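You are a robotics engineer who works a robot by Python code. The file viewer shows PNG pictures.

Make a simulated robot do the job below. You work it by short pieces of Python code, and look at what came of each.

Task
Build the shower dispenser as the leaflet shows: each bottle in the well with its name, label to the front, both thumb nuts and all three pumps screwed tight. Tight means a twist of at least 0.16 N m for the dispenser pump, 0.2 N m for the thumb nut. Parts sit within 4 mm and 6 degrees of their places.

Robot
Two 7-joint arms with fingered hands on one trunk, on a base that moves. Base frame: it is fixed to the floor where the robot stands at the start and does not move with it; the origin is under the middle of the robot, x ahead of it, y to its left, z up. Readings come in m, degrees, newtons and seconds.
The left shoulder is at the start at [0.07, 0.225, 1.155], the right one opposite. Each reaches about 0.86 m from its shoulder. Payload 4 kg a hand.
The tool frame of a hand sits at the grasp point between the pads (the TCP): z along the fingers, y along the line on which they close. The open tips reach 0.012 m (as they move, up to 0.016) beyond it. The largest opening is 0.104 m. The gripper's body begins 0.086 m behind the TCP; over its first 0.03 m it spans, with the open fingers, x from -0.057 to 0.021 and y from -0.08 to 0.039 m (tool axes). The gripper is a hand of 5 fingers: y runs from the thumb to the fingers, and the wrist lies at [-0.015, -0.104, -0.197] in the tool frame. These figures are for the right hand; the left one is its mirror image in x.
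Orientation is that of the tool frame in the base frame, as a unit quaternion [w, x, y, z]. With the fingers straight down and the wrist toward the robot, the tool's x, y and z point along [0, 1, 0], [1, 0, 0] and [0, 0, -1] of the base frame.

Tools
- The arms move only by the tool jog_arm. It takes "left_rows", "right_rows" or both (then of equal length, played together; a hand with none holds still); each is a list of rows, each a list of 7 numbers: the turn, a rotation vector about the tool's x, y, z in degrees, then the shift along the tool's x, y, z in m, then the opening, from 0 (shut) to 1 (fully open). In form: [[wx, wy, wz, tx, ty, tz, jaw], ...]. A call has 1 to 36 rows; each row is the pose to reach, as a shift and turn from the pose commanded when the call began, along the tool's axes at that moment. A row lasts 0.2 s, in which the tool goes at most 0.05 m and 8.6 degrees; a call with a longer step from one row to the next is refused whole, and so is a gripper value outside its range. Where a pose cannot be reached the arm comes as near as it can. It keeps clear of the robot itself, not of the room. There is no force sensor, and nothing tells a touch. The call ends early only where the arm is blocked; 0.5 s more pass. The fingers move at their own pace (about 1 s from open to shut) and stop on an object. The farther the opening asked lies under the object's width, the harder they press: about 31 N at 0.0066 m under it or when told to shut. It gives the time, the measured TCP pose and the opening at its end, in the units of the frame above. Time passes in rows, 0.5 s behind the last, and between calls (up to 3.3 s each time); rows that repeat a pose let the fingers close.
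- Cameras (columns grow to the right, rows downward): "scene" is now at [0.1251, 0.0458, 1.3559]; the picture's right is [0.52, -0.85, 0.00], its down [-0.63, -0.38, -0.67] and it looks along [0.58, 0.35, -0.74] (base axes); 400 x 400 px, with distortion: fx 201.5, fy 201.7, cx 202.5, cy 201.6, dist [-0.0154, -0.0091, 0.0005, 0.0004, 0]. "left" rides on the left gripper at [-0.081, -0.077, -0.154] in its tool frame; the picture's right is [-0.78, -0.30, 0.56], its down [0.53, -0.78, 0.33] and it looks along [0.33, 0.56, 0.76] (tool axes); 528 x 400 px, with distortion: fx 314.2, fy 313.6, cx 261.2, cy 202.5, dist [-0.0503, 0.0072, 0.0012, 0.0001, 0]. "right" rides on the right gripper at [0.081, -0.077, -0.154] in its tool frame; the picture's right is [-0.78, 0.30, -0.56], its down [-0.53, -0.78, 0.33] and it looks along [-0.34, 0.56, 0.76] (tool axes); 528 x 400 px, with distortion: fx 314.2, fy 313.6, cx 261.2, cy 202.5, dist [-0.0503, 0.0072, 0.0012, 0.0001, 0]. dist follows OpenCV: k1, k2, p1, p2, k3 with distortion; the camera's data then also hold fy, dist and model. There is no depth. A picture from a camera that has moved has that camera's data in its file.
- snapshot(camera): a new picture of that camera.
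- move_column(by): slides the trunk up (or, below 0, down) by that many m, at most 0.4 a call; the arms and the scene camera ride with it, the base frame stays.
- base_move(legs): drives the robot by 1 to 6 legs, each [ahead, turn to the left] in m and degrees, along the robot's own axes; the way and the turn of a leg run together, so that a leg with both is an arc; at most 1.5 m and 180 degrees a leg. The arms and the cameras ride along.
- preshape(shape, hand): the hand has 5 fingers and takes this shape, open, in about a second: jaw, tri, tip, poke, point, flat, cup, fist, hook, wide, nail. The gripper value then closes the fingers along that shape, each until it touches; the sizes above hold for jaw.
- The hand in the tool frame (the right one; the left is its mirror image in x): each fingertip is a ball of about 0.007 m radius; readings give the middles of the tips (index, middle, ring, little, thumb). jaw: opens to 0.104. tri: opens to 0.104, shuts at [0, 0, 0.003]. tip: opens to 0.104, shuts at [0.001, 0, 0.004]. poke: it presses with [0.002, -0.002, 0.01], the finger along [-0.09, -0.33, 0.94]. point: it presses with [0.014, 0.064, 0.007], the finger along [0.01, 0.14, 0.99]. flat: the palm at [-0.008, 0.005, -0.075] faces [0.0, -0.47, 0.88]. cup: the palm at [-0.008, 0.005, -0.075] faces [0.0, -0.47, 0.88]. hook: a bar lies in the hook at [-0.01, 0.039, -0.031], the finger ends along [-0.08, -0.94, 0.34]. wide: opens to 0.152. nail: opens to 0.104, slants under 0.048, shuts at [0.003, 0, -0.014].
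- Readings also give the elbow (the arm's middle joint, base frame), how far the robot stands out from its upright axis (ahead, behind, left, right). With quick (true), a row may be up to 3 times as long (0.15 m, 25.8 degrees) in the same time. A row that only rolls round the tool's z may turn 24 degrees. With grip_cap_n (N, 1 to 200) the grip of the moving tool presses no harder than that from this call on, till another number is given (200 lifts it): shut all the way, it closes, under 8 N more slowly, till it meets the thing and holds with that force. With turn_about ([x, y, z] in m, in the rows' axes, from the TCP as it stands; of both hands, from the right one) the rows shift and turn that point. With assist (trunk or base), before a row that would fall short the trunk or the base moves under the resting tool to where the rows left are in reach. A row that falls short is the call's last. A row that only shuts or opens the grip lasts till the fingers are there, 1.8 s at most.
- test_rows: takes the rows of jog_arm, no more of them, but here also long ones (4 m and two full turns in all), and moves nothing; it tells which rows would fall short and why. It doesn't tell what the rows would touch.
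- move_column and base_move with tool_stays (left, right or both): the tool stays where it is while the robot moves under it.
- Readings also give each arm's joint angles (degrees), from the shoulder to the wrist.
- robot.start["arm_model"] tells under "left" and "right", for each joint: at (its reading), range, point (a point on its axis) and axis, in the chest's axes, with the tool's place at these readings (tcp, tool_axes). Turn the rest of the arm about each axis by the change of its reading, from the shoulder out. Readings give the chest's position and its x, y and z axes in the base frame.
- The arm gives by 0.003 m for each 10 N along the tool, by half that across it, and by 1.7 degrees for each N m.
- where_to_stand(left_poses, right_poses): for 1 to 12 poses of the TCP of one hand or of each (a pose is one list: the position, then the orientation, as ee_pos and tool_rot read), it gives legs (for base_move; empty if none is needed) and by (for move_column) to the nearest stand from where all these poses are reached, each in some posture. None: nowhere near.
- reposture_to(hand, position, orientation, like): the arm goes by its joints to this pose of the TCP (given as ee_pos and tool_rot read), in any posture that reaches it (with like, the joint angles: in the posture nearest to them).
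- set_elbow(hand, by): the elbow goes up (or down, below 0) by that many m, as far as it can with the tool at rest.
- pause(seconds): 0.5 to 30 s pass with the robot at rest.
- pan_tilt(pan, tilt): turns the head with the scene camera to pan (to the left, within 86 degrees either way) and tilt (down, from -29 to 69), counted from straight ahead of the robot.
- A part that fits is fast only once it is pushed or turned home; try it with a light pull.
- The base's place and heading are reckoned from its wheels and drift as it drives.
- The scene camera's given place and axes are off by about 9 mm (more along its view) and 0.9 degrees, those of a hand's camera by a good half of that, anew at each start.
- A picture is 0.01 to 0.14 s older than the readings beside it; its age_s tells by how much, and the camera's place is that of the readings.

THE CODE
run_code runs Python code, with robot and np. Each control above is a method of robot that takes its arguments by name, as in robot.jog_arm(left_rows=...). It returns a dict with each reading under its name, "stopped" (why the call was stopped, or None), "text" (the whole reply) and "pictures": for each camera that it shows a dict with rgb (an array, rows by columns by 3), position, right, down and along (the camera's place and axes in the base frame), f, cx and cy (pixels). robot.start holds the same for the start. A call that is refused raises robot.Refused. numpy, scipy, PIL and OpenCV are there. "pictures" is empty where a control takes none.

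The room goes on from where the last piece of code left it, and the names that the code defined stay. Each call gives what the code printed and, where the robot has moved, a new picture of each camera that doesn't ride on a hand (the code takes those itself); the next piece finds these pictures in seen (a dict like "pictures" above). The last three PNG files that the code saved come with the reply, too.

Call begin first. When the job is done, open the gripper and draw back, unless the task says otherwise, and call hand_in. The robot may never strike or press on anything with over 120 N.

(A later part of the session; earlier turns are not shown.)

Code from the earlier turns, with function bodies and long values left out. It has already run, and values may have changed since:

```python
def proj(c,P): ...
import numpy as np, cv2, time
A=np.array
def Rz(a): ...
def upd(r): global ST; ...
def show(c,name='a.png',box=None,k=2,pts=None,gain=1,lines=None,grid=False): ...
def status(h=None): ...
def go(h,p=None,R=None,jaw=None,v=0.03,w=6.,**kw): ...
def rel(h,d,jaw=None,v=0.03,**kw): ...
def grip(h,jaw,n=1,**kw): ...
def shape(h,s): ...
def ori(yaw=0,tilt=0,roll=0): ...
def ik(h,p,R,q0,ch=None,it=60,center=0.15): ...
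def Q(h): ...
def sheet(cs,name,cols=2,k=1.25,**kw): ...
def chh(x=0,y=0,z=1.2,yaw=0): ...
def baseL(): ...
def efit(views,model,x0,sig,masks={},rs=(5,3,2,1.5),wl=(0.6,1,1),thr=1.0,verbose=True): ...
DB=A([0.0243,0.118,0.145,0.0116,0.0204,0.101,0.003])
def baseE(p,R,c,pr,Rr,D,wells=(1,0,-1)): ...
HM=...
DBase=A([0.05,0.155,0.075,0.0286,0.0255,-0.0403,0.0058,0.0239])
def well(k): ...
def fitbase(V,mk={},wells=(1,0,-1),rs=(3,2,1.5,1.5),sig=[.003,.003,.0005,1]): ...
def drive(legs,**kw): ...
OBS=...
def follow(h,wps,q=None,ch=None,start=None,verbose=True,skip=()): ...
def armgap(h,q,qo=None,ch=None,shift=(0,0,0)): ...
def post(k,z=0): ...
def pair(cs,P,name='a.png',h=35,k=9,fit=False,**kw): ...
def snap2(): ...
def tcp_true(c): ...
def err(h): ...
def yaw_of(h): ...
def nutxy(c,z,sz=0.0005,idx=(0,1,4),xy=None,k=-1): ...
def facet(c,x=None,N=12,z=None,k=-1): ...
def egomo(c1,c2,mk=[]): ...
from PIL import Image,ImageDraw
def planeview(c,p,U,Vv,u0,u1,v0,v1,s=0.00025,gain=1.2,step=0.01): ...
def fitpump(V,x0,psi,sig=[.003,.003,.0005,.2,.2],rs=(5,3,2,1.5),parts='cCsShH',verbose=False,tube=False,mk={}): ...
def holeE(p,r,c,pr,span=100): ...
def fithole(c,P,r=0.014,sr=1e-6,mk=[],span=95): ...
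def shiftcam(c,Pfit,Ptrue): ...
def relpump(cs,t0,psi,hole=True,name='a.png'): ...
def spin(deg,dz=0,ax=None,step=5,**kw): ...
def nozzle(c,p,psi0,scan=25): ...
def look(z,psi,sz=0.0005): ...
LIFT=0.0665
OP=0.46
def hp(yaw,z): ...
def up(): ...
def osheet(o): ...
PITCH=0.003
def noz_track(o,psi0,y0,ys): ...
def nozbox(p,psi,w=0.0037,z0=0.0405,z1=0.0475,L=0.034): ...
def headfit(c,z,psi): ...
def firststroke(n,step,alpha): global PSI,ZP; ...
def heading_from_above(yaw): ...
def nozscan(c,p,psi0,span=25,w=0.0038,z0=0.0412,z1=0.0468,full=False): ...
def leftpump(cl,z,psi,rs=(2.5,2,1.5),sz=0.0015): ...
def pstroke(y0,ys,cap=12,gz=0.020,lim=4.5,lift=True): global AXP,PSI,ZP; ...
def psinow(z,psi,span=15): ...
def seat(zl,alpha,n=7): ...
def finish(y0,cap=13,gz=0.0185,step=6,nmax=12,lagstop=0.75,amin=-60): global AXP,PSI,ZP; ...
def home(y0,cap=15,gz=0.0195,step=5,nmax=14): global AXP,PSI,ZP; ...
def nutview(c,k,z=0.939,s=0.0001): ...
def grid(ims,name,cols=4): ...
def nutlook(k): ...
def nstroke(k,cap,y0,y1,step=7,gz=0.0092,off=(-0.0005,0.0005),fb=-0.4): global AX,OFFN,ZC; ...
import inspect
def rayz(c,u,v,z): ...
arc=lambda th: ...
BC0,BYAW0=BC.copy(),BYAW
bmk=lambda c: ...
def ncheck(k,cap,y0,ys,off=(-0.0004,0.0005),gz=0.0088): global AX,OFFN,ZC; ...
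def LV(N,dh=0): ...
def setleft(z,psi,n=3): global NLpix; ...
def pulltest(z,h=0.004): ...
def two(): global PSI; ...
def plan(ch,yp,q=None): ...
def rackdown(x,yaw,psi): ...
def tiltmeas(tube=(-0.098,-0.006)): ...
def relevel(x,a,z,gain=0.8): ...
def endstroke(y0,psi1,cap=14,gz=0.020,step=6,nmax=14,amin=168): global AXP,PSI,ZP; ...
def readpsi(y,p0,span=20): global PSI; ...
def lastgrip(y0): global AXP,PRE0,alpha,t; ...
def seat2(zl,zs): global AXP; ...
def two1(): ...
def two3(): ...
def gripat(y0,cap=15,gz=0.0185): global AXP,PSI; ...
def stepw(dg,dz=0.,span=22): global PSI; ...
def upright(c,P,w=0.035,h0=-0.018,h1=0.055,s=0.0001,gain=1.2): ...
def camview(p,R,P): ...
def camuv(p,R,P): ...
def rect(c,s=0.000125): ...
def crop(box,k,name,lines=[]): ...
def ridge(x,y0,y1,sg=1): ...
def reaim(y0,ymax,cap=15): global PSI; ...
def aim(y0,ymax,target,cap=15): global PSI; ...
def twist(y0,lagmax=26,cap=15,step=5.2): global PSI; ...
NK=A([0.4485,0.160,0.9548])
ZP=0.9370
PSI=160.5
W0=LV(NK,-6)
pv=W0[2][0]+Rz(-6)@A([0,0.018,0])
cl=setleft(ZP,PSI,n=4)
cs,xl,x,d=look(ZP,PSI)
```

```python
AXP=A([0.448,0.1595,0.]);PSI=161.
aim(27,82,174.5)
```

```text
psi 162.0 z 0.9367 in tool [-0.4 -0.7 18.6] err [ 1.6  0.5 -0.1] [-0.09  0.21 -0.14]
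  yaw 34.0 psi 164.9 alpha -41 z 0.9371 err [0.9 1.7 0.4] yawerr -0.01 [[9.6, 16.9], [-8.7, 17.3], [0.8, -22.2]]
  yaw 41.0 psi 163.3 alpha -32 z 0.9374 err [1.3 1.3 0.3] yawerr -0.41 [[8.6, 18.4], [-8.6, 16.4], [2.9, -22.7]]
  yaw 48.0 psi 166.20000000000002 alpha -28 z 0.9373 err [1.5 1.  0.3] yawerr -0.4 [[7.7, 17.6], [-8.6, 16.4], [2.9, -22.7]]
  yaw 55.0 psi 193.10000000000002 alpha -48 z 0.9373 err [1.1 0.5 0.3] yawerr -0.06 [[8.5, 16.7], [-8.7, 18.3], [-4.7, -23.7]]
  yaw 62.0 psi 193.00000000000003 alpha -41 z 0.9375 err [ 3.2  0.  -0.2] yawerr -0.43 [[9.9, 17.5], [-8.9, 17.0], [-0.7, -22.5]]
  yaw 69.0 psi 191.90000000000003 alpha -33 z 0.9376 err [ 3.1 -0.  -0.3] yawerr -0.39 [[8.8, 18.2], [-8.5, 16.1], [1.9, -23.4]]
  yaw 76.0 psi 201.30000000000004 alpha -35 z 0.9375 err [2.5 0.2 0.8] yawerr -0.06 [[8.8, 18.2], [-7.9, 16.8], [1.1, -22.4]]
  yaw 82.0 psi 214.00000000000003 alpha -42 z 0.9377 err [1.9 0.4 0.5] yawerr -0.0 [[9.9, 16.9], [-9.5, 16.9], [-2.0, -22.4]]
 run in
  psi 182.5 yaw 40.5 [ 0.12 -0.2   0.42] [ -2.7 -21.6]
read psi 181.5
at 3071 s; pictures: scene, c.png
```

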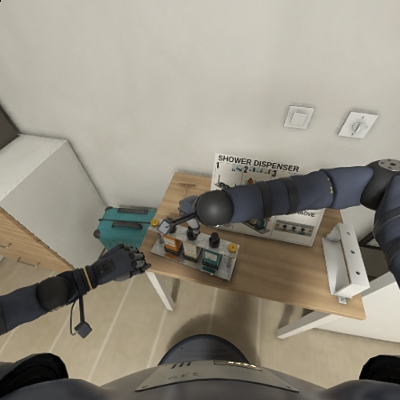

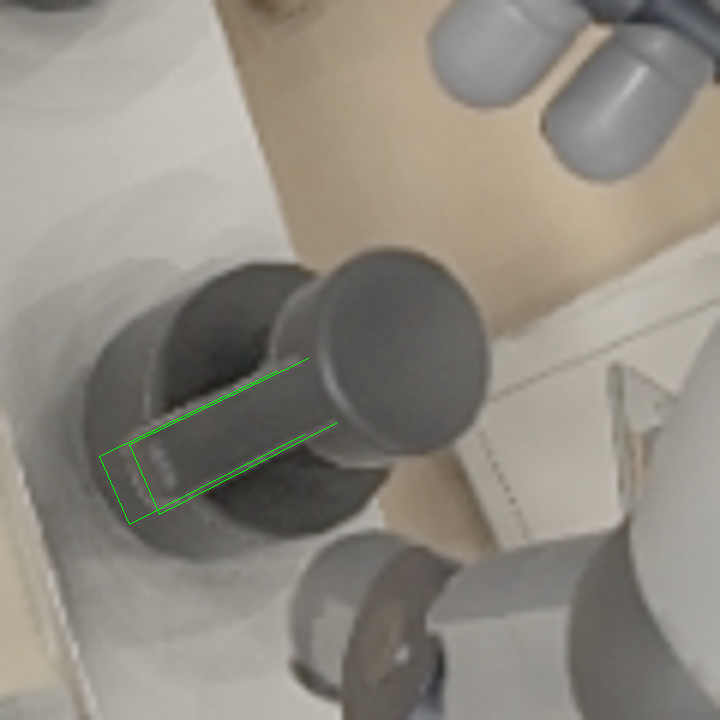

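```python
exec(inspect.getsource(aim).replace('step=4,tol','step=8,tol').replace('def aim(','def aim2('))
aim2(48,83,173)
```

```text
psi 181.5 z 0.9367 in tool [ 0.3 -0.9 18.4] err [ 1.9 -0.9  1.3] [ 0.04 -0.25 -0.06]
  yaw 55.0 psi 172.9 alpha -28 z 0.9366 err [ 2.1 -1.3  1.1] yawerr -0.17 [[7.8, 20.0], [-9.9, 17.9], [1.3, -21.5]]
  yaw 62.0 psi 182.3 alpha -30 z 0.9368 err [ 4.3 -1.6  0.3] yawerr -0.43 [[7.8, 20.0], [-8.5, 17.3], [3.0, -21.1]]
  yaw 69.0 psi 207.20000000000002 alpha -48 z 0.9372 err [ 1.8 -1.   0.7] yawerr -0.13 [[8.0, 19.4], [-8.1, 18.8], [-4.7, -20.4]]
  yaw 76.0 psi 209.60000000000002 alpha -44 z 0.9371 err [ 1.9 -0.2  0.4] yawerr -0.26 [[8.0, 19.4], [-8.3, 17.9], [-2.1, -21.0]]
  yaw 83.0 psi 214.00000000000003 alpha -41 z 0.9375 err [ 1.5 -0.6  0.7] yawerr -0.23 [[8.0, 19.4], [-8.9, 17.8], [-1.8, -21.4]]
 run in
  psi 171.0 yaw 40.0 [-0.04 -0.16  0.  ] [ -0.6 -19.8]
read psi 171.5
at 3085 s; pictures: scene, c.png
```

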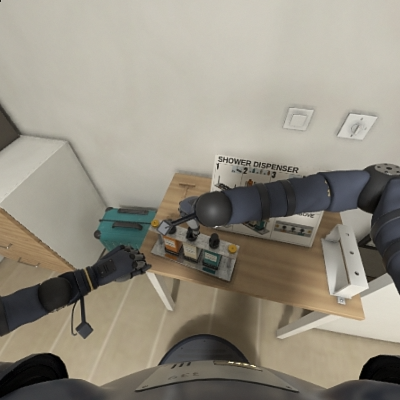

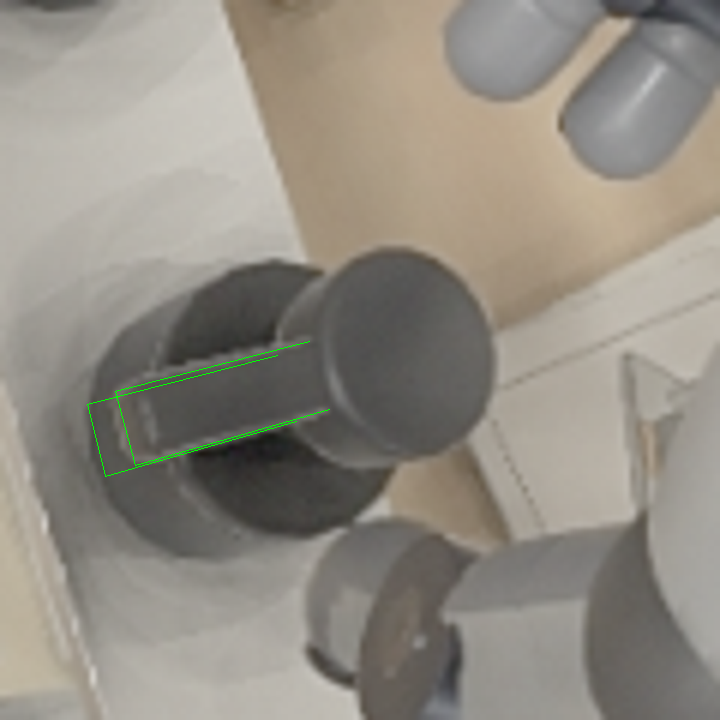

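```python
twist(54)
```

```text
psi 170.0 z 0.9367 in tool [ 1.2 -0.8 18.3] err [ 0.6 -0.9  0.6] [ 0.23 -0.11 -0.  ]
  yaw 48.8 psi 169.86 alpha -31 z 0.9368 err [2.  0.7 1.4] yawerr 0.08 [[9.2, 19.6], [-9.9, 18.2], [-1.1, -20.0]]
  yaw 43.6 psi 170.22000000000003 alpha -37 z 0.9371 err [2.  1.  1.5] yawerr 0.13 [[9.5, 18.8], [-9.9, 18.2], [-2.0, -22.0]]
  yaw 38.4 psi 170.58000000000004 alpha -42 z 0.9370 err [ 2.3 -1.5  1.1] yawerr 0.43 [[9.5, 18.8], [-9.9, 18.2], [-3.0, -20.2]]
  yaw 33.2 psi 169.44000000000005 alpha -46 z 0.9370 err [ 1.8 -0.5  0.1] yawerr 0.79 [[9.5, 18.8], [-8.8, 17.3], [-3.0, -20.2]]
  yaw 28.0 psi 169.30000000000007 alpha -51 z 0.9375 err [ 1.8 -1.7  0.3] yawerr 0.81 [[9.5, 18.8], [-8.8, 17.3], [-3.0, -20.2]]
  open z 0.9371 springback [-0.347  1.439 -0.11   0.04   0.079 -0.676] yawerr 0.81 -> 0.12 psi 170.0 -> 169.30000000000007
read psi 171.30000000000007
at 3097 s; pictures: scene, c.png
```

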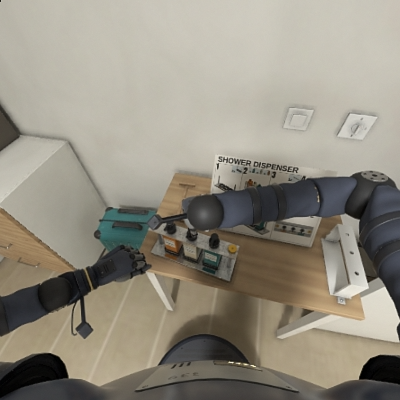

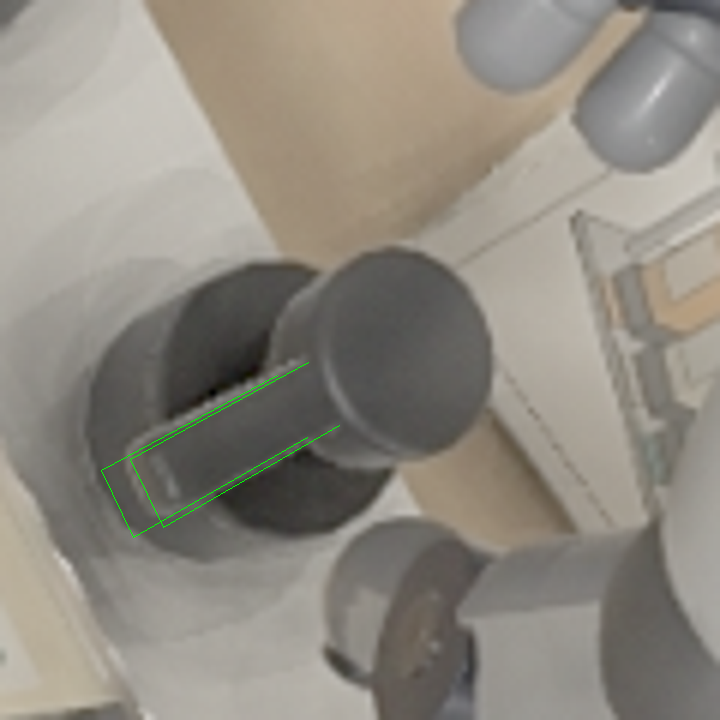

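```python
go('right',*hp(28,1.06),v=0.015)
go('left',*W0[1],v=0.03);go('left',*W0[0],v=0.03);go('left',A([0.33,0.47,1.08]),ori(-60),v=0.03);print(Q('left').round(0))
go('right',A([0.47,0.06,1.07]),ori(50),v=0.03)
c1=snap2()[0]
x=fitbase([c1],mk={c1['id']:bmk(c1)});print(x,BC0,BYAW0)
show(c1,'r.png',k=2,gain=1.2,lines=baseL())
for yw,tl in ((35,35),(20,30),(45,30)):
    R=ori(yw,tl);print(yw,tl)
    follow('right',[(A([0.45,-0.08,1.02]),ori(yw-10,10)),(A([0.40,-0.07,0.93]),R),(A([0.365,-0.02,0.87]),R),(A([0.368,0.025,0.815]),R),(A([0.41,0.02,0.815]),R)])
status()
```

```text
[ 64.  88. -68. 105. -59.  67. 115.]
fit [ 0.4493  0.1611  0.8102 -5.7183] 
 sd [0.0001 0.0002 0.0004 0.0835] med 0.0740397723845653 n [41]
[ 0.4493  0.1611  0.8102 -5.7183] [0.4614 0.1607 0.    ] 1.68
35 35
   [  62   69  -92  143 -163   69 -100] err 0.026 m 1 el [ 0.33 -0.46  1.24] [('upper-door', 0.092), ('fore-door', 0.104), ('palm-disp', 0.119)]
   [  19   70  -90  143 -163   78  -86] err 0.464 m 1 el [ 0.26 -0.48  1.18] [('palm-disp', 0.087), ('palm-table', 0.105), ('palm-rack', 0.136)]
   [  49   49 -129  143 -163   96  -80] err 0.477 m 1 el [ 0.36 -0.39  1.15] [('upper-door', 0.129), ('palm-table', 0.132), ('fore-door', 0.141)]
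   [  73  -16 -146  116 -163  108  -10] err 0.477 m 1 el [ 0.4  -0.03  1.2 ] [('palm-disp', 0.052), ('palm-table', 0.106), ('wrist-disp', 0.128)]
   [  79  -15 -146  116 -163  103   -5] err 0.477 m 1 el [ 0.41 -0.03  1.23] [('palm-disp', 0.026), ('wrist-disp', 0.103), ('palm-table', 0.122)]
20 30
   [  71   60 -101  143 -163   88  -82] err 0.032 m 1 el [ 0.37 -0.42  1.24] [('upper-door', 0.094), ('fore-door', 0.106), ('palm-disp', 0.12)]
   [  89    2 -146  141 -163  114  -11] err 0.15 m 1 el [ 0.46 -0.12  1.28] [('palm-disp', 0.065), ('upper-door', 0.094), ('fore-door', 0.106)]
   [  77  -10 -146  128 -163  114   -8] err 0.176 m 1 el [ 0.42 -0.05  1.22] [('palm-disp', 0.04), ('wrist-disp', 0.123), ('palm-table', 0.155)]
   [  69  -10 -146  112 -163  109  -16] err 0.176 m 1 el [ 0.41 -0.06  1.18] [('palm-disp', 0.025), ('palm-table', 0.094), ('wrist-disp', 0.104)]
   [  73   -6 -146  111 -163  103  -16] err 0.176 m 1 el [ 0.43 -0.08  1.2 ] [('palm-disp', -0.016), ('wrist-disp', 0.062), ('palm-table', 0.074)]
45 30
   [  62   74  -90  143 -161   56 -111] err 0.008 m 1 el [ 0.31 -0.47  1.25] [('upper-door', 0.091), ('fore-door', 0.103), ('palm-disp', 0.12)]
   [ -36   41  -11  133 -163   18 -170] err 0.188 m 1 el [ 0.07 -0.44  1.09] [('palm-disp', 0.062), ('wrist-disp', 0.135), ('palm-table', 0.141)]
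   [ -35   28  -20  124 -163   15 -171] err 0.188 m 1 el [ 0.03 -0.38  1.05] [('palm-disp', 0.021), ('palm-table', 0.085), ('wrist-disp', 0.101)]
   [ -28   19  -25  111 -163   11 -171] err 0.188 m 1 el [ 0.03 -0.33  1.02] [('palm-disp', -0.007), ('palm-table', 0.035), ('wrist-disp', 0.069)]
   [ -21   23  -26  108 -163   12 -171] err 0.188 m 1 el [ 0.07 -0.34  1.01] [('palm-disp', -0.029), ('palm-table', 0.024), ('wrist-disp', 0.041)]
left p [0.3276 0.4697 1.0795] z [ 0.001 -0.003 -1.   ] y [ 0.499 -0.867  0.003] w 0.0959 q [63.8, 87.6, -68.4, 104.9, -58.9, 67.3, 114.9] elb [-0.023  0.564  1.302]
right p [0.4728 0.0627 1.0724] z [ 0.007  0.    -1.   ] y [0.645 0.764 0.005] w 0.0486 q [84.8, 42.3, -92.2, 126.0, -126.8, 64.4, -124.2] elb [ 0.439 -0.34   1.286]
t 3103.5 chest [0.0155 0.0038 1.3076]
at 3104 s; pictures: scene, r.png
```

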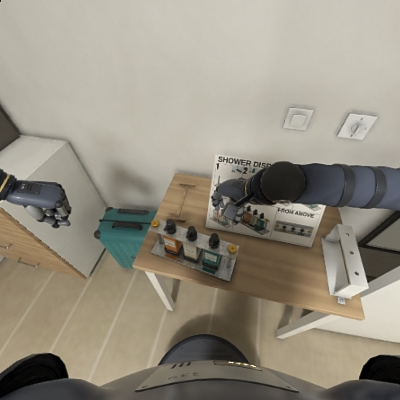

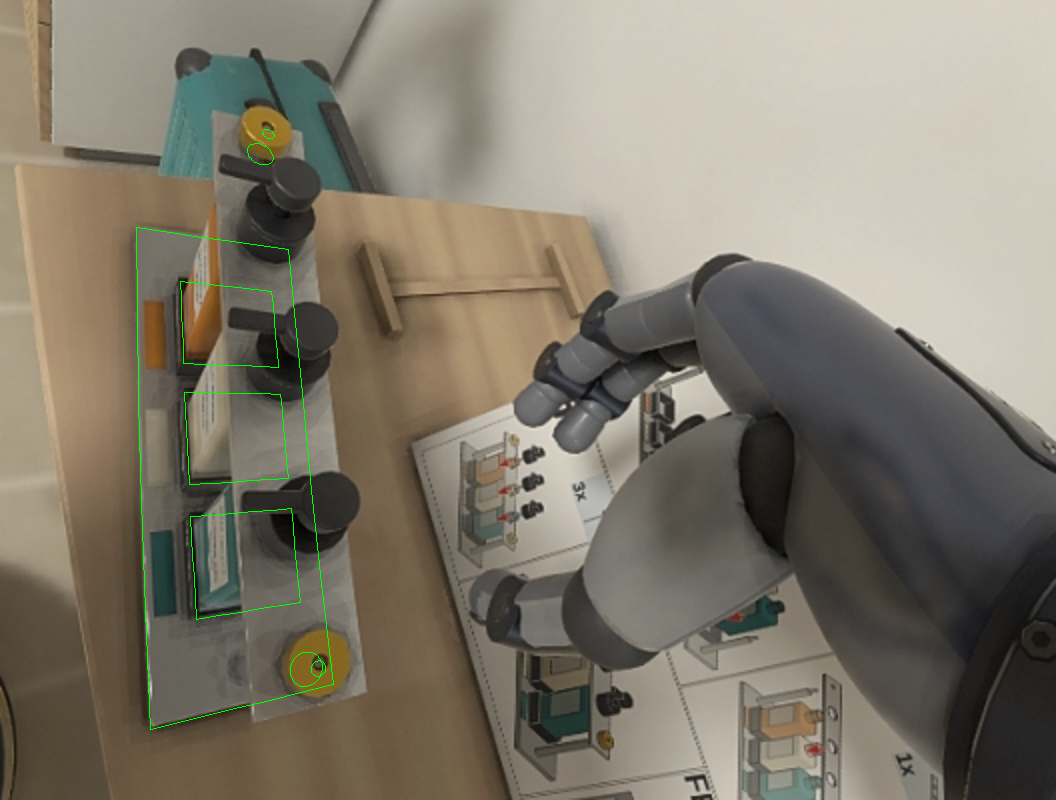

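```python
BC=A([0.449,0.1605,0.]);BYAW=-5.8;OBS['disp']=([BC[0],BC[1],0.88],[0.03,0.155,0.08],Rz(BYAW))
for hd,bx in ((14.2,0.016),(0,0.016),(0,-0.1)):
  for yw in (0,-20):
    R=ori(yw);tp=R@A([0.014,0.064,0.]);print(hd,bx,yw)
    w=[(A([0.50,-0.06,1.06]),ori(10)),(A([0.47,-0.12,0.93]),R),(A([0.365,-0.07,0.87])-tp,R),(A([0.368,0.025,0.812])-tp,R),(A([0.41,0.02,0.812])-tp,R)]
    ch=chh(bx,0.003,1.30,hd);q=ik('right',*w[0],Q('right'),ch)[0]
    follow('right',w[1:],q=q,ch=ch,start=w[0])
```

```text
14.2 0.016 0
   [  66   61 -103  133 -161   79  -78] err 0.0 m 3 el [ 0.36 -0.43  1.22] [('upper-door', 0.088), ('fore-door', 0.1), ('palm-disp', 0.104)]
   [  74   18 -146  140 -163  103  -22] err 0.058 m 1 el [ 0.45 -0.22  1.2 ] [('palm-disp', 0.084), ('cam-disp', 0.1), ('upper-door', 0.101)]
   [  68    4 -141  120 -156   97  -24] err 0.058 m 2 el [ 0.43 -0.14  1.16] [('palm-disp', 0.04), ('palm-table', 0.056), ('wrist-disp', 0.1)]
   [  72   10 -140  119 -158   91  -29] err 0.058 m 6 el [ 0.45 -0.17  1.18] [('palm-disp', -0.002), ('palm-table', 0.052), ('wrist-disp', 0.059)]
14.2 0.016 -20
   [  72   53 -109  131 -153   93  -57] err 0.0 m 9 el [ 0.4  -0.39  1.23] [('upper-door', 0.089), ('palm-disp', 0.091), ('cam-disp', 0.1)]
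   [  68   16 -135  134 -149  110  -11] err 0.0 m 5 el [ 0.44 -0.2   1.17] [('palm-disp', 0.075), ('cam-disp', 0.084), ('wrist-disp', 0.093)]
   [  68   -2 -135  112 -139   99  -10] err 0.0 m 9 el [ 0.42 -0.1   1.16] [('palm-disp', 0.042), ('palm-table', 0.057), ('wrist-disp', 0.104)]
   [  71    2 -135  111 -140   95  -15] err 0.0 m 12 el [ 0.44 -0.12  1.18] [('palm-disp', 0.0), ('palm-table', 0.052), ('wrist-disp', 0.063)]
0 0.016 0
   [  75   42 -109  123 -155   75  -81] err 0.0 m 9 el [ 0.33 -0.43  1.23] [('palm-disp', 0.104), ('cam-disp', 0.107), ('upper-door', 0.115)]
   [  77   13 -142  134 -163   95  -36] err 0.024 m 1 el [ 0.4  -0.29  1.21] [('palm-disp', 0.087), ('cam-disp', 0.101), ('palm-table', 0.111)]
   [  68   -2 -137  114 -158   91  -38] err 0.024 m 2 el [ 0.39 -0.2   1.16] [('palm-disp', 0.04), ('palm-table', 0.056), ('wrist-disp', 0.1)]
   [  71    2 -135  112 -158   85  -42] err 0.024 m 6 el [ 0.39 -0.22  1.18] [('palm-disp', -0.002), ('palm-table', 0.052), ('wrist-disp', 0.059)]
0 0.016 -20
   [  80   33 -114  121 -147   87  -60] err 0.0 m 17 el [ 0.37 -0.39  1.24] [('palm-disp', 0.091), ('cam-disp', 0.1), ('wrist-disp', 0.115)]
   [  74    6 -134  128 -147  103  -21] err 0.0 m 12 el [ 0.4  -0.24  1.19] [('palm-disp', 0.075), ('cam-disp', 0.084), ('wrist-disp', 0.093)]
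   [  67  -10 -133  106 -142   97  -23] err 0.0 m 12 el [ 0.38 -0.15  1.16] [('palm-disp', 0.042), ('palm-table', 0.057), ('wrist-disp', 0.104)]
   [  69   -6 -131  103 -143   93  -29] err 0.0 m 15 el [ 0.39 -0.17  1.17] [('palm-disp', 0.0), ('palm-table', 0.052), ('wrist-disp', 0.063)]
0 -0.1 0
   [  78   35 -106  100 -144   61  -94] err 0.0 m 20 el [ 0.24 -0.4   1.24] [('palm-disp', 0.104), ('cam-disp', 0.107), ('wrist-disp', 0.127)]
   [  68   32 -117  122 -163   80  -69] err 0.012 m 1 el [ 0.23 -0.38  1.19] [('palm-disp', 0.08), ('cam-disp', 0.101), ('palm-table', 0.11)]
   [  66   11 -122  103 -160   78  -60] err 0.012 m 1 el [ 0.27 -0.27  1.16] [('palm-disp', 0.04), ('palm-table', 0.056), ('wrist-disp', 0.1)]
   [  70   11 -123   98 -157   72  -63] err 0.012 m 5 el [ 0.27 -0.27  1.18] [('palm-disp', -0.002), ('palm-table', 0.052), ('wrist-disp', 0.059)]
0 -0.1 -20
   [  81   29 -109   98 -141   74  -75] err 0.0 m 23 el [ 0.26 -0.37  1.25] [('palm-disp', 0.091), ('cam-disp', 0.1), ('wrist-disp', 0.115)]
   [  75   17 -123  116 -149   91  -44] err 0.0 m 15 el [ 0.28 -0.31  1.21] [('palm-disp', 0.075), ('cam-disp', 0.084), ('wrist-disp', 0.093)]
   [  69   -1 -125   95 -145   86  -41] err 0.0 m 17 el [ 0.27 -0.2   1.17] [('palm-disp', 0.042), ('palm-table', 0.057), ('wrist-disp', 0.104)]
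   [  71    0 -124   90 -144   81  -46] err 0.0 m 20 el [ 0.28 -0.21  1.18] [('palm-disp', 0.0), ('palm-table', 0.052), ('wrist-disp', 0.063)]
at 3104 s; pictures: none, as the robot has not moved
```

```python
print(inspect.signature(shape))
go('right',A([0.49,0.04,1.07]),ori(5),v=0.03)
drive([[0,-14.2]])
shape('right','point');print((A(ST['right_fingertips'])*1000).round(1))
RP=ori(-24);TIP=A(ST['right_fingertips'])[0].copy();tp=RP@TIP
w=[(A([0.47,-0.12,0.95]),RP),(A([0.40,-0.09,0.885])-tp,RP),(A([0.355,-0.05,0.865])-tp,RP),(A([0.358,0.026,0.845])-tp,RP)]
r=follow('right',w)
```

```text
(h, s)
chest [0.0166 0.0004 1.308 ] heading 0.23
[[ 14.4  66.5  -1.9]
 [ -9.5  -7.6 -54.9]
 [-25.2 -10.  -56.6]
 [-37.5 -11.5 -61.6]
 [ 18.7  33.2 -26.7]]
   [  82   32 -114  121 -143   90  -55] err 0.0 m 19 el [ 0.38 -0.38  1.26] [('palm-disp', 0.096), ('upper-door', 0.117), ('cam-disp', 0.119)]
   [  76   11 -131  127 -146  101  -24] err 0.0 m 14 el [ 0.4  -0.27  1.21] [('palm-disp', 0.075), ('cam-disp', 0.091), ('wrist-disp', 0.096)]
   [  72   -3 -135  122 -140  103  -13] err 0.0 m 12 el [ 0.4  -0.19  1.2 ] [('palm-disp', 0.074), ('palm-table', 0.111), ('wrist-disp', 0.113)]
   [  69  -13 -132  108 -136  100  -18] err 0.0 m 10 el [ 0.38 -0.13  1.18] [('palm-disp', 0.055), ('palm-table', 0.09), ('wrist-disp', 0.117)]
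at 3109 s; pictures: scene
```

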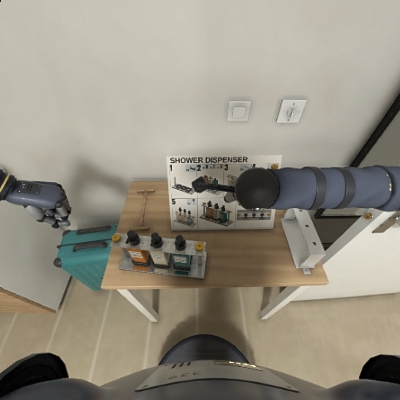

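```python
for k in w:
    go('right',*k,v=0.025);print(Q('right').round(0),err('right')[0].round(1))
def tipnow(c): return tcp_true(c)+c['poses']['right'][1]@A(ST['right_fingertips'])[0]
c=snap2()[0];print(tipnow(c))
show(c,'r.png',k=2,gain=1.3,lines=baseL(),pts=[tipnow(c)]);
```

```text
[  69.   35. -100.  121. -150.   96.  -65.] [-0.2  0.1 -1. ]
[  70.   15. -126.  127. -151.  104.  -30.] [ 0.8 -0.7 -1.9]
[  65.    4. -129.  123. -148.  109.  -22.] [-0.6  0.2 -0.3]
[  56.   -4. -121.  108. -151.  110.  -32.] [-1.1 -1.7 -1.2]
[0.3524 0.0284 0.8434]
at 3115 s; pictures: scene, r.png
```

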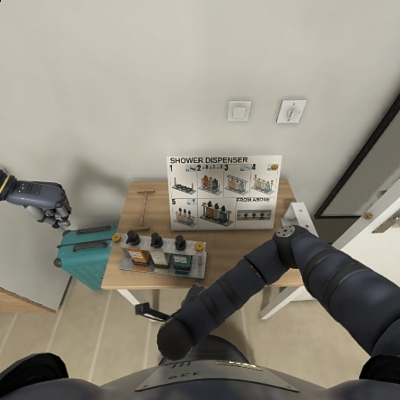

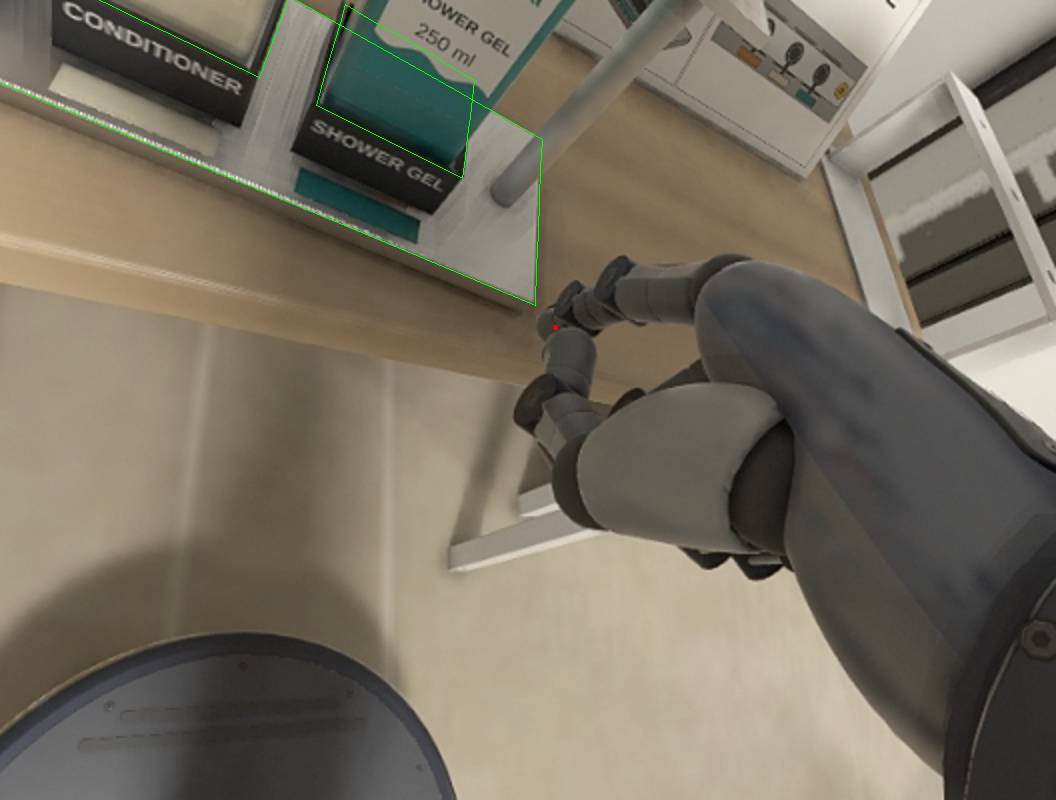

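```python
def basefit():
    global BC,BYAW
    c=snap2()[0];x=None
    def mod(x,c,xr): return baseE(A(x[:3]),Rz(x[3]),c,A(xr[:3]),Rz(xr[3]),DBase,(0,-1))
    hm=[A([[255,150],[255,230],[280,270],[528,400],[528,110],[300,120]],float)]
    x=efit([c],mod,[BC[0],BC[1],0.8105,BYAW],[.003,.003,.0005,1],{c['id']:hm+[HM['right']]},rs=(5,3,2,1.5),verbose=False)
    BC=A([x[0],x[1],0.]);BYAW=float(x[3]);return c,x
def setguess(dx):
    global BC,BYAW
    piv=BC+Rz(BYAW)@A([0,0.14,0]);da=np.degrees(dx/0.28);BC=piv+Rz(da)@(BC-piv);BYAW+=da
c,x=basefit();T0=tipnow(c);print(x,T0)
rel('right',A([0.368,0.030,0.822])-T0,v=0.008);c,x=basefit();T0=tipnow(c);print(x,T0)
rel('right',A([0.371,0.030,0.8112])-T0,v=0.003);c,x=basefit();print(x,tipnow(c),err('right')[0].round(1))
out=[c]
for i,st in enumerate((0.008,0.006,0.006)):
    rel('right',[st,0,0],v=0.0015,tol=0.008)
    if i: setguess(st*0.7)
    c,x=basefit();out.append(c);print(x,tipnow(c),err('right')[0].round(1),(A(ST['right_fingertips'])[0]*1000).round(1))
sheet(out,'s.png',k=1.6,box=(0,0,380,260),gain=1.4,lines=baseL())
```

```text
[ 0.4508  0.1615  0.8103 -5.8256] [0.3524 0.0284 0.8434]
[ 0.4503  0.1614  0.8106 -5.8783] [0.3685 0.0299 0.821 ]
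[ 0.4503  0.1606  0.8105 -5.3173] [0.3713 0.0294 0.8102] [-1.8  0.2 -2. ]
[ 0.4492  0.1605  0.8105 -5.7095] [0.3789 0.0291 0.8104] [-0.3 -0.9 -1.5] [13.6 62.1 -0.3]
[ 0.4501  0.1607  0.8107 -5.5136] [0.3786 0.0293 0.8112] [-3.3 -0.1  0.1] [11.7 58.6  1.1]
[ 0.4495  0.1607  0.8104 -5.7624] [0.3782 0.0292 0.8102] [-7.2 -1.3  0.9] [11.7 56.8  1.9]
at 3121 s; pictures: scene, s.png
```

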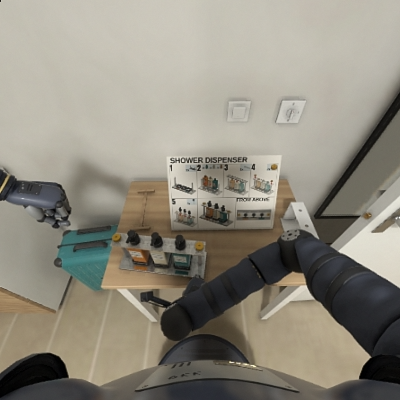

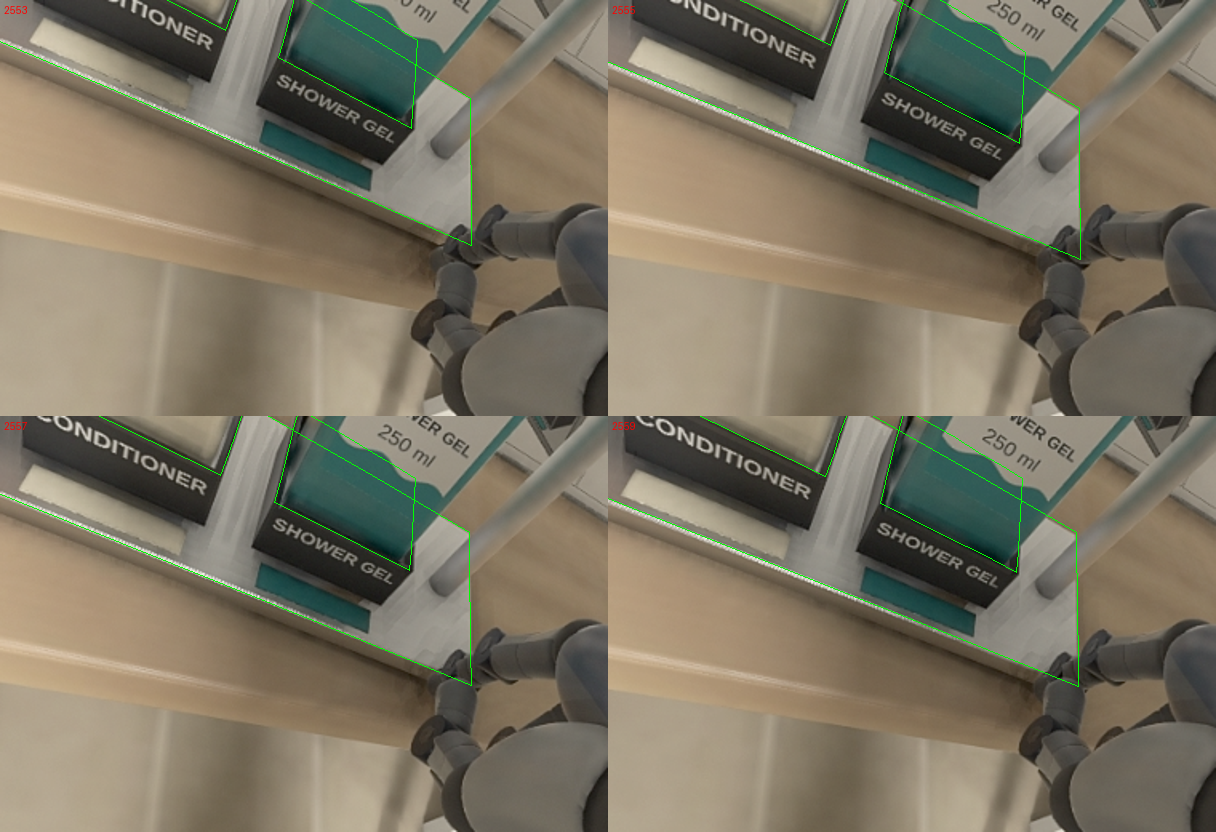

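```python
out=[]
for i in range(3):
    rel('right',[0.003,0,-0.0003],v=0.001,tol=0.014)
    y0_=BYAW;c,x=basefit();out.append(c);e=err('right')[0];print(x,tipnow(c),e.round(1),err('right')[1].round(2),(A(ST['right_fingertips'])[0]*1000).round(1),ST.get('stopped'))
    if tipnow(c)[0]>0.3805 or e[0]<-9.8: break
sheet(out,'s.png',k=1.6,box=(0,0,380,260),gain=1.4,lines=baseL())
```

```text
[ 0.448   0.1615  0.81   -4.2826] [0.3856 0.0318 0.8107] [-8.2 -0.4 -0.7] [-0.    0.    0.05] [14.9 61.4 -0.3] None
at 3123 s; pictures: scene, s.png
```

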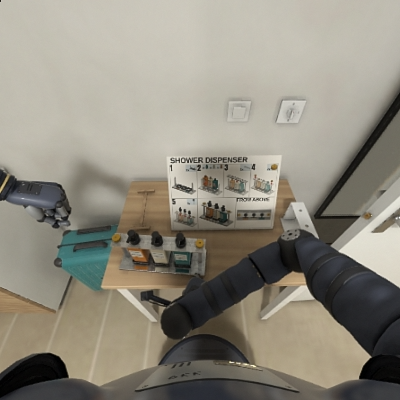

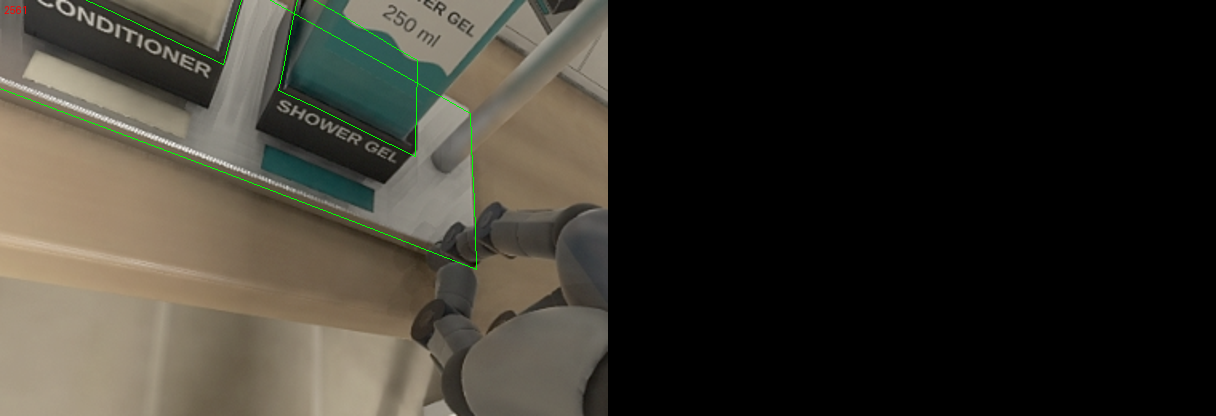

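```python
BCs,BYs=A([0.4497,0.1608,0.]),-5.75
def guess_from_tip(tx):
    global BC,BYAW
    piv=BCs+Rz(BYs)@A([0,0.15,0]);da=np.degrees((tx-0.3785)/0.281);BC=piv+Rz(da)@(BCs-piv);BYAW=BYs+da
c=snap2()[0];guess_from_tip(tipnow(c)[0]);c,x=basefit();print(x);out=[c]
for i in range(6):
    rem=0.408-tipnow(c)[0]
    if rem<0.003 or BYAW>1.0: break
    rel('right',[min(0.005,rem),-0.0008,0],v=0.001,tol=0.014)
    c=snap2()[0];guess_from_tip(tipnow(c)[0]);c,x=basefit();out.append(c);e=err('right')[0];print(x,tipnow(c),e.round(1),(A(ST['right_fingertips'])[0]*1000).round(1),ST.get('stopped'))
    if e[0]<-10.5 or tipnow(c)[2]>0.815: break
show(c,'r.png',k=2,gain=1.3,lines=baseL(),pts=[tipnow(c)]);
```

```text
[ 0.4532  0.1614  0.8102 -3.0531]
[ 0.4554  0.1613  0.8103 -2.3609] [0.3908 0.0305 0.8119] [-9.3  2.1  0.2] [12.4 61.6  0.1] None
[ 0.4588  0.1609  0.8103 -1.898 ] [0.3983 0.0304 0.8134] [-7.7  0.8 -1.3] [14.2 62.3 -1.9] None
[ 0.4575  0.16    0.81   -1.0473] [0.3991 0.0289 0.8088] [-9.   1.4 -0. ] [13.4 60.4  2.4] None
[0.4622 0.1611 0.8103 0.7467] [0.4075 0.0278 0.8115] [-6.2  0.9 -0.2] [13.8 60.8 -1.9] None
at 3129 s; pictures: scene, r.png
```

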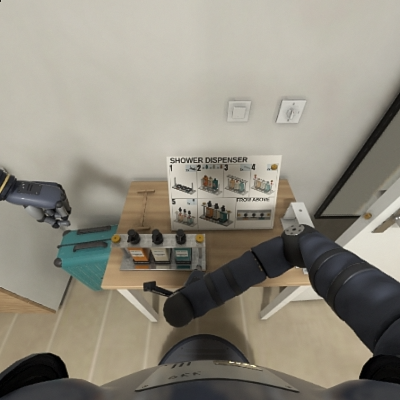

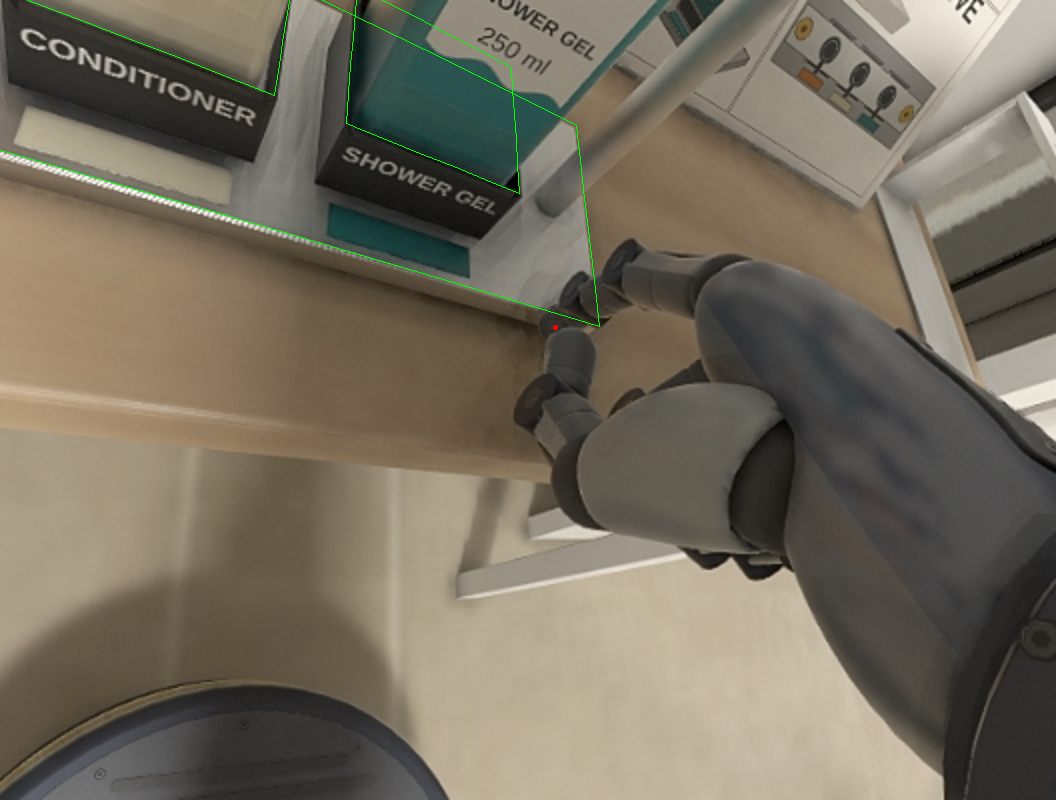

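```python
rel('right',[-0.02,0,0],v=0.003,tol=0.014);rel('right',[-0.025,0,0.012],v=0.008,tol=0.014)
c,x=basefit();print(x,err('right')[0].round(1))
for k in w[::-1][1:]:
    go('right',*k,v=0.025)
go('right',A([0.50,-0.08,1.07]),ori(-5),v=0.03)
shape('right','tri');grip('right',0.6)
go('right',A([0.49,0.05,1.07]),ori(55),v=0.03);c1=snap2()[0]
go('right',A([0.48,0.19,1.07]),ori(55),v=0.03);c2=snap2()[0]
x=fitbase([c1,c2],mk={c['id']:bmk(c) for c in(c1,c2)});BC=A([x[0],x[1],0.]);BYAW=float(x[3])
for cc,k in((c1,-1),(c2,1)):
    xn=nutxy(cc,0.9385,0.001,xy=post(k),k=k);print('nut',k,xn[:3],((xn[:2]-post(k)[:2])*1000).round(1),facet(cc,xn)[0][14])
for cc,k in((c1,-1),(c1,0),(c2,0),(c2,1)):
    xp=fitpump([cc],np.r_[well(k)[:2],0.937,0,0],177,sig=[.003,.003,.001,1,1]);print('pump',k,xp,((xp[:2]-well(k)[:2])*1000).round(1),'nozzle vs front',nozscan(cc,xp[:3],177,15)-180-BYAW)
show(c1,'r.png',k=2,gain=1.2);show(c2,'a.png',k=2,gain=1.2);
```

```text
[0.4606 0.1613 0.8101 1.3922] [-0.9  0.1 -1.8]
fit [0.4611 0.1617 0.8106 0.932 ] 
 sd [0.0001 0.0002 0.0004 0.0794] med 0.32722484636669347 n [40, 28]
nut -1 [0.4645 0.0266 0.9377] [ 1.2 -0.2] (np.float64(0.046), np.float64(2.4))
nut 1 [0.4604 0.2964 0.938 ] [ 1.5 -0.3] (np.float64(0.024), np.float64(5.9))
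pump -1 [ 0.4616  0.0868  0.9379 -0.2151  0.2993] [-0.7  0. ] nozzle vs front -5.432012785918872
pump 0 [ 0.461   0.1619  0.9373 -0.3318 -0.1043] [-0.1  0.2] nozzle vs front -7.432012785918872
pump 0 [ 0.4607  0.1595  0.9386 -0.0181  0.6955] [-0.4 -2.2] nozzle vs front -4.432012785918872
pump 1 [ 0.4605  0.2346  0.9379 -0.503   0.1032] [ 0.7 -2.1] nozzle vs front -6.932012785918872
at 3145 s; pictures: scene, r.png, a.png
```

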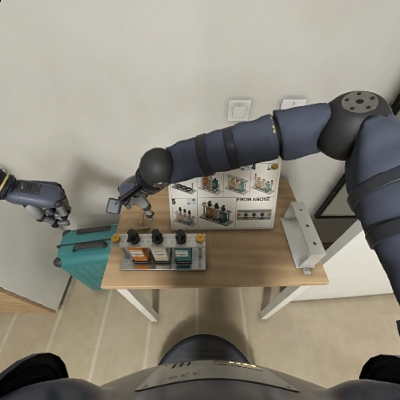

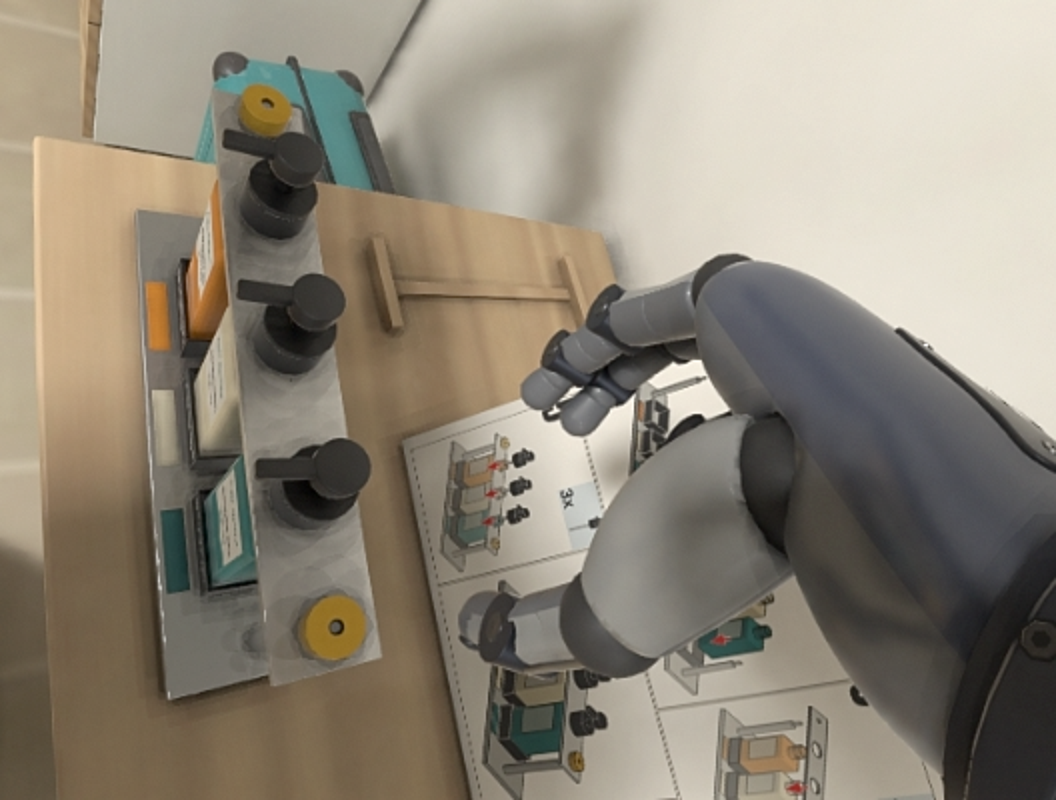

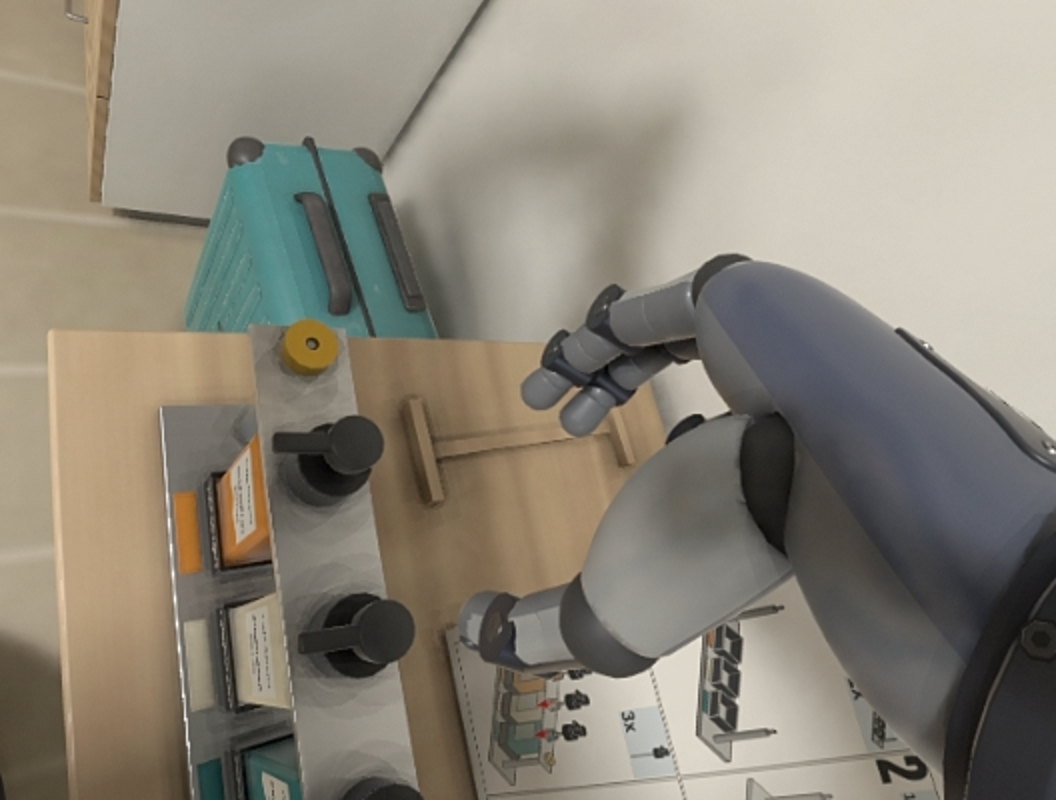

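```python
print(DB,DBase)
Ux,Uy=Rz(BYAW)@A([1.,0,0]),Rz(BYAW)@A([0,1.,0])
o=Image.new('RGB',(1500,1100));i=0
for cc,k in((c2,1),(c2,0),(c1,-1)):
    xp=fitpump([cc],np.r_[well(k)[:2],0.937,0,0],177,sig=[.003,.003,.0005,.3,.3])
    o.paste(planeview(cc,xp[:3]+[0,0,0.0468],-Uy,-Ux,-0.025,0.025,-0.015,0.04,s=0.0001,gain=2.6,step=0.01),(500*i,0))
    o.paste(planeview(c2 if k>=0 else c1,np.r_[well(k)[:2],0.8345],-Uy,-Ux,-0.0375,0.0375,-0.015,0.06,s=0.00015,gain=1.6,step=0.1),(500*i,560));i+=1
o.save('a.png')
```

```text
[0.0243 0.118  0.145  0.0116 0.0204 0.101  0.003 ] [ 0.05    0.155   0.075   0.0286  0.0255 -0.0403  0.0058  0.0239]
at 3145 s; pictures: a.png
```

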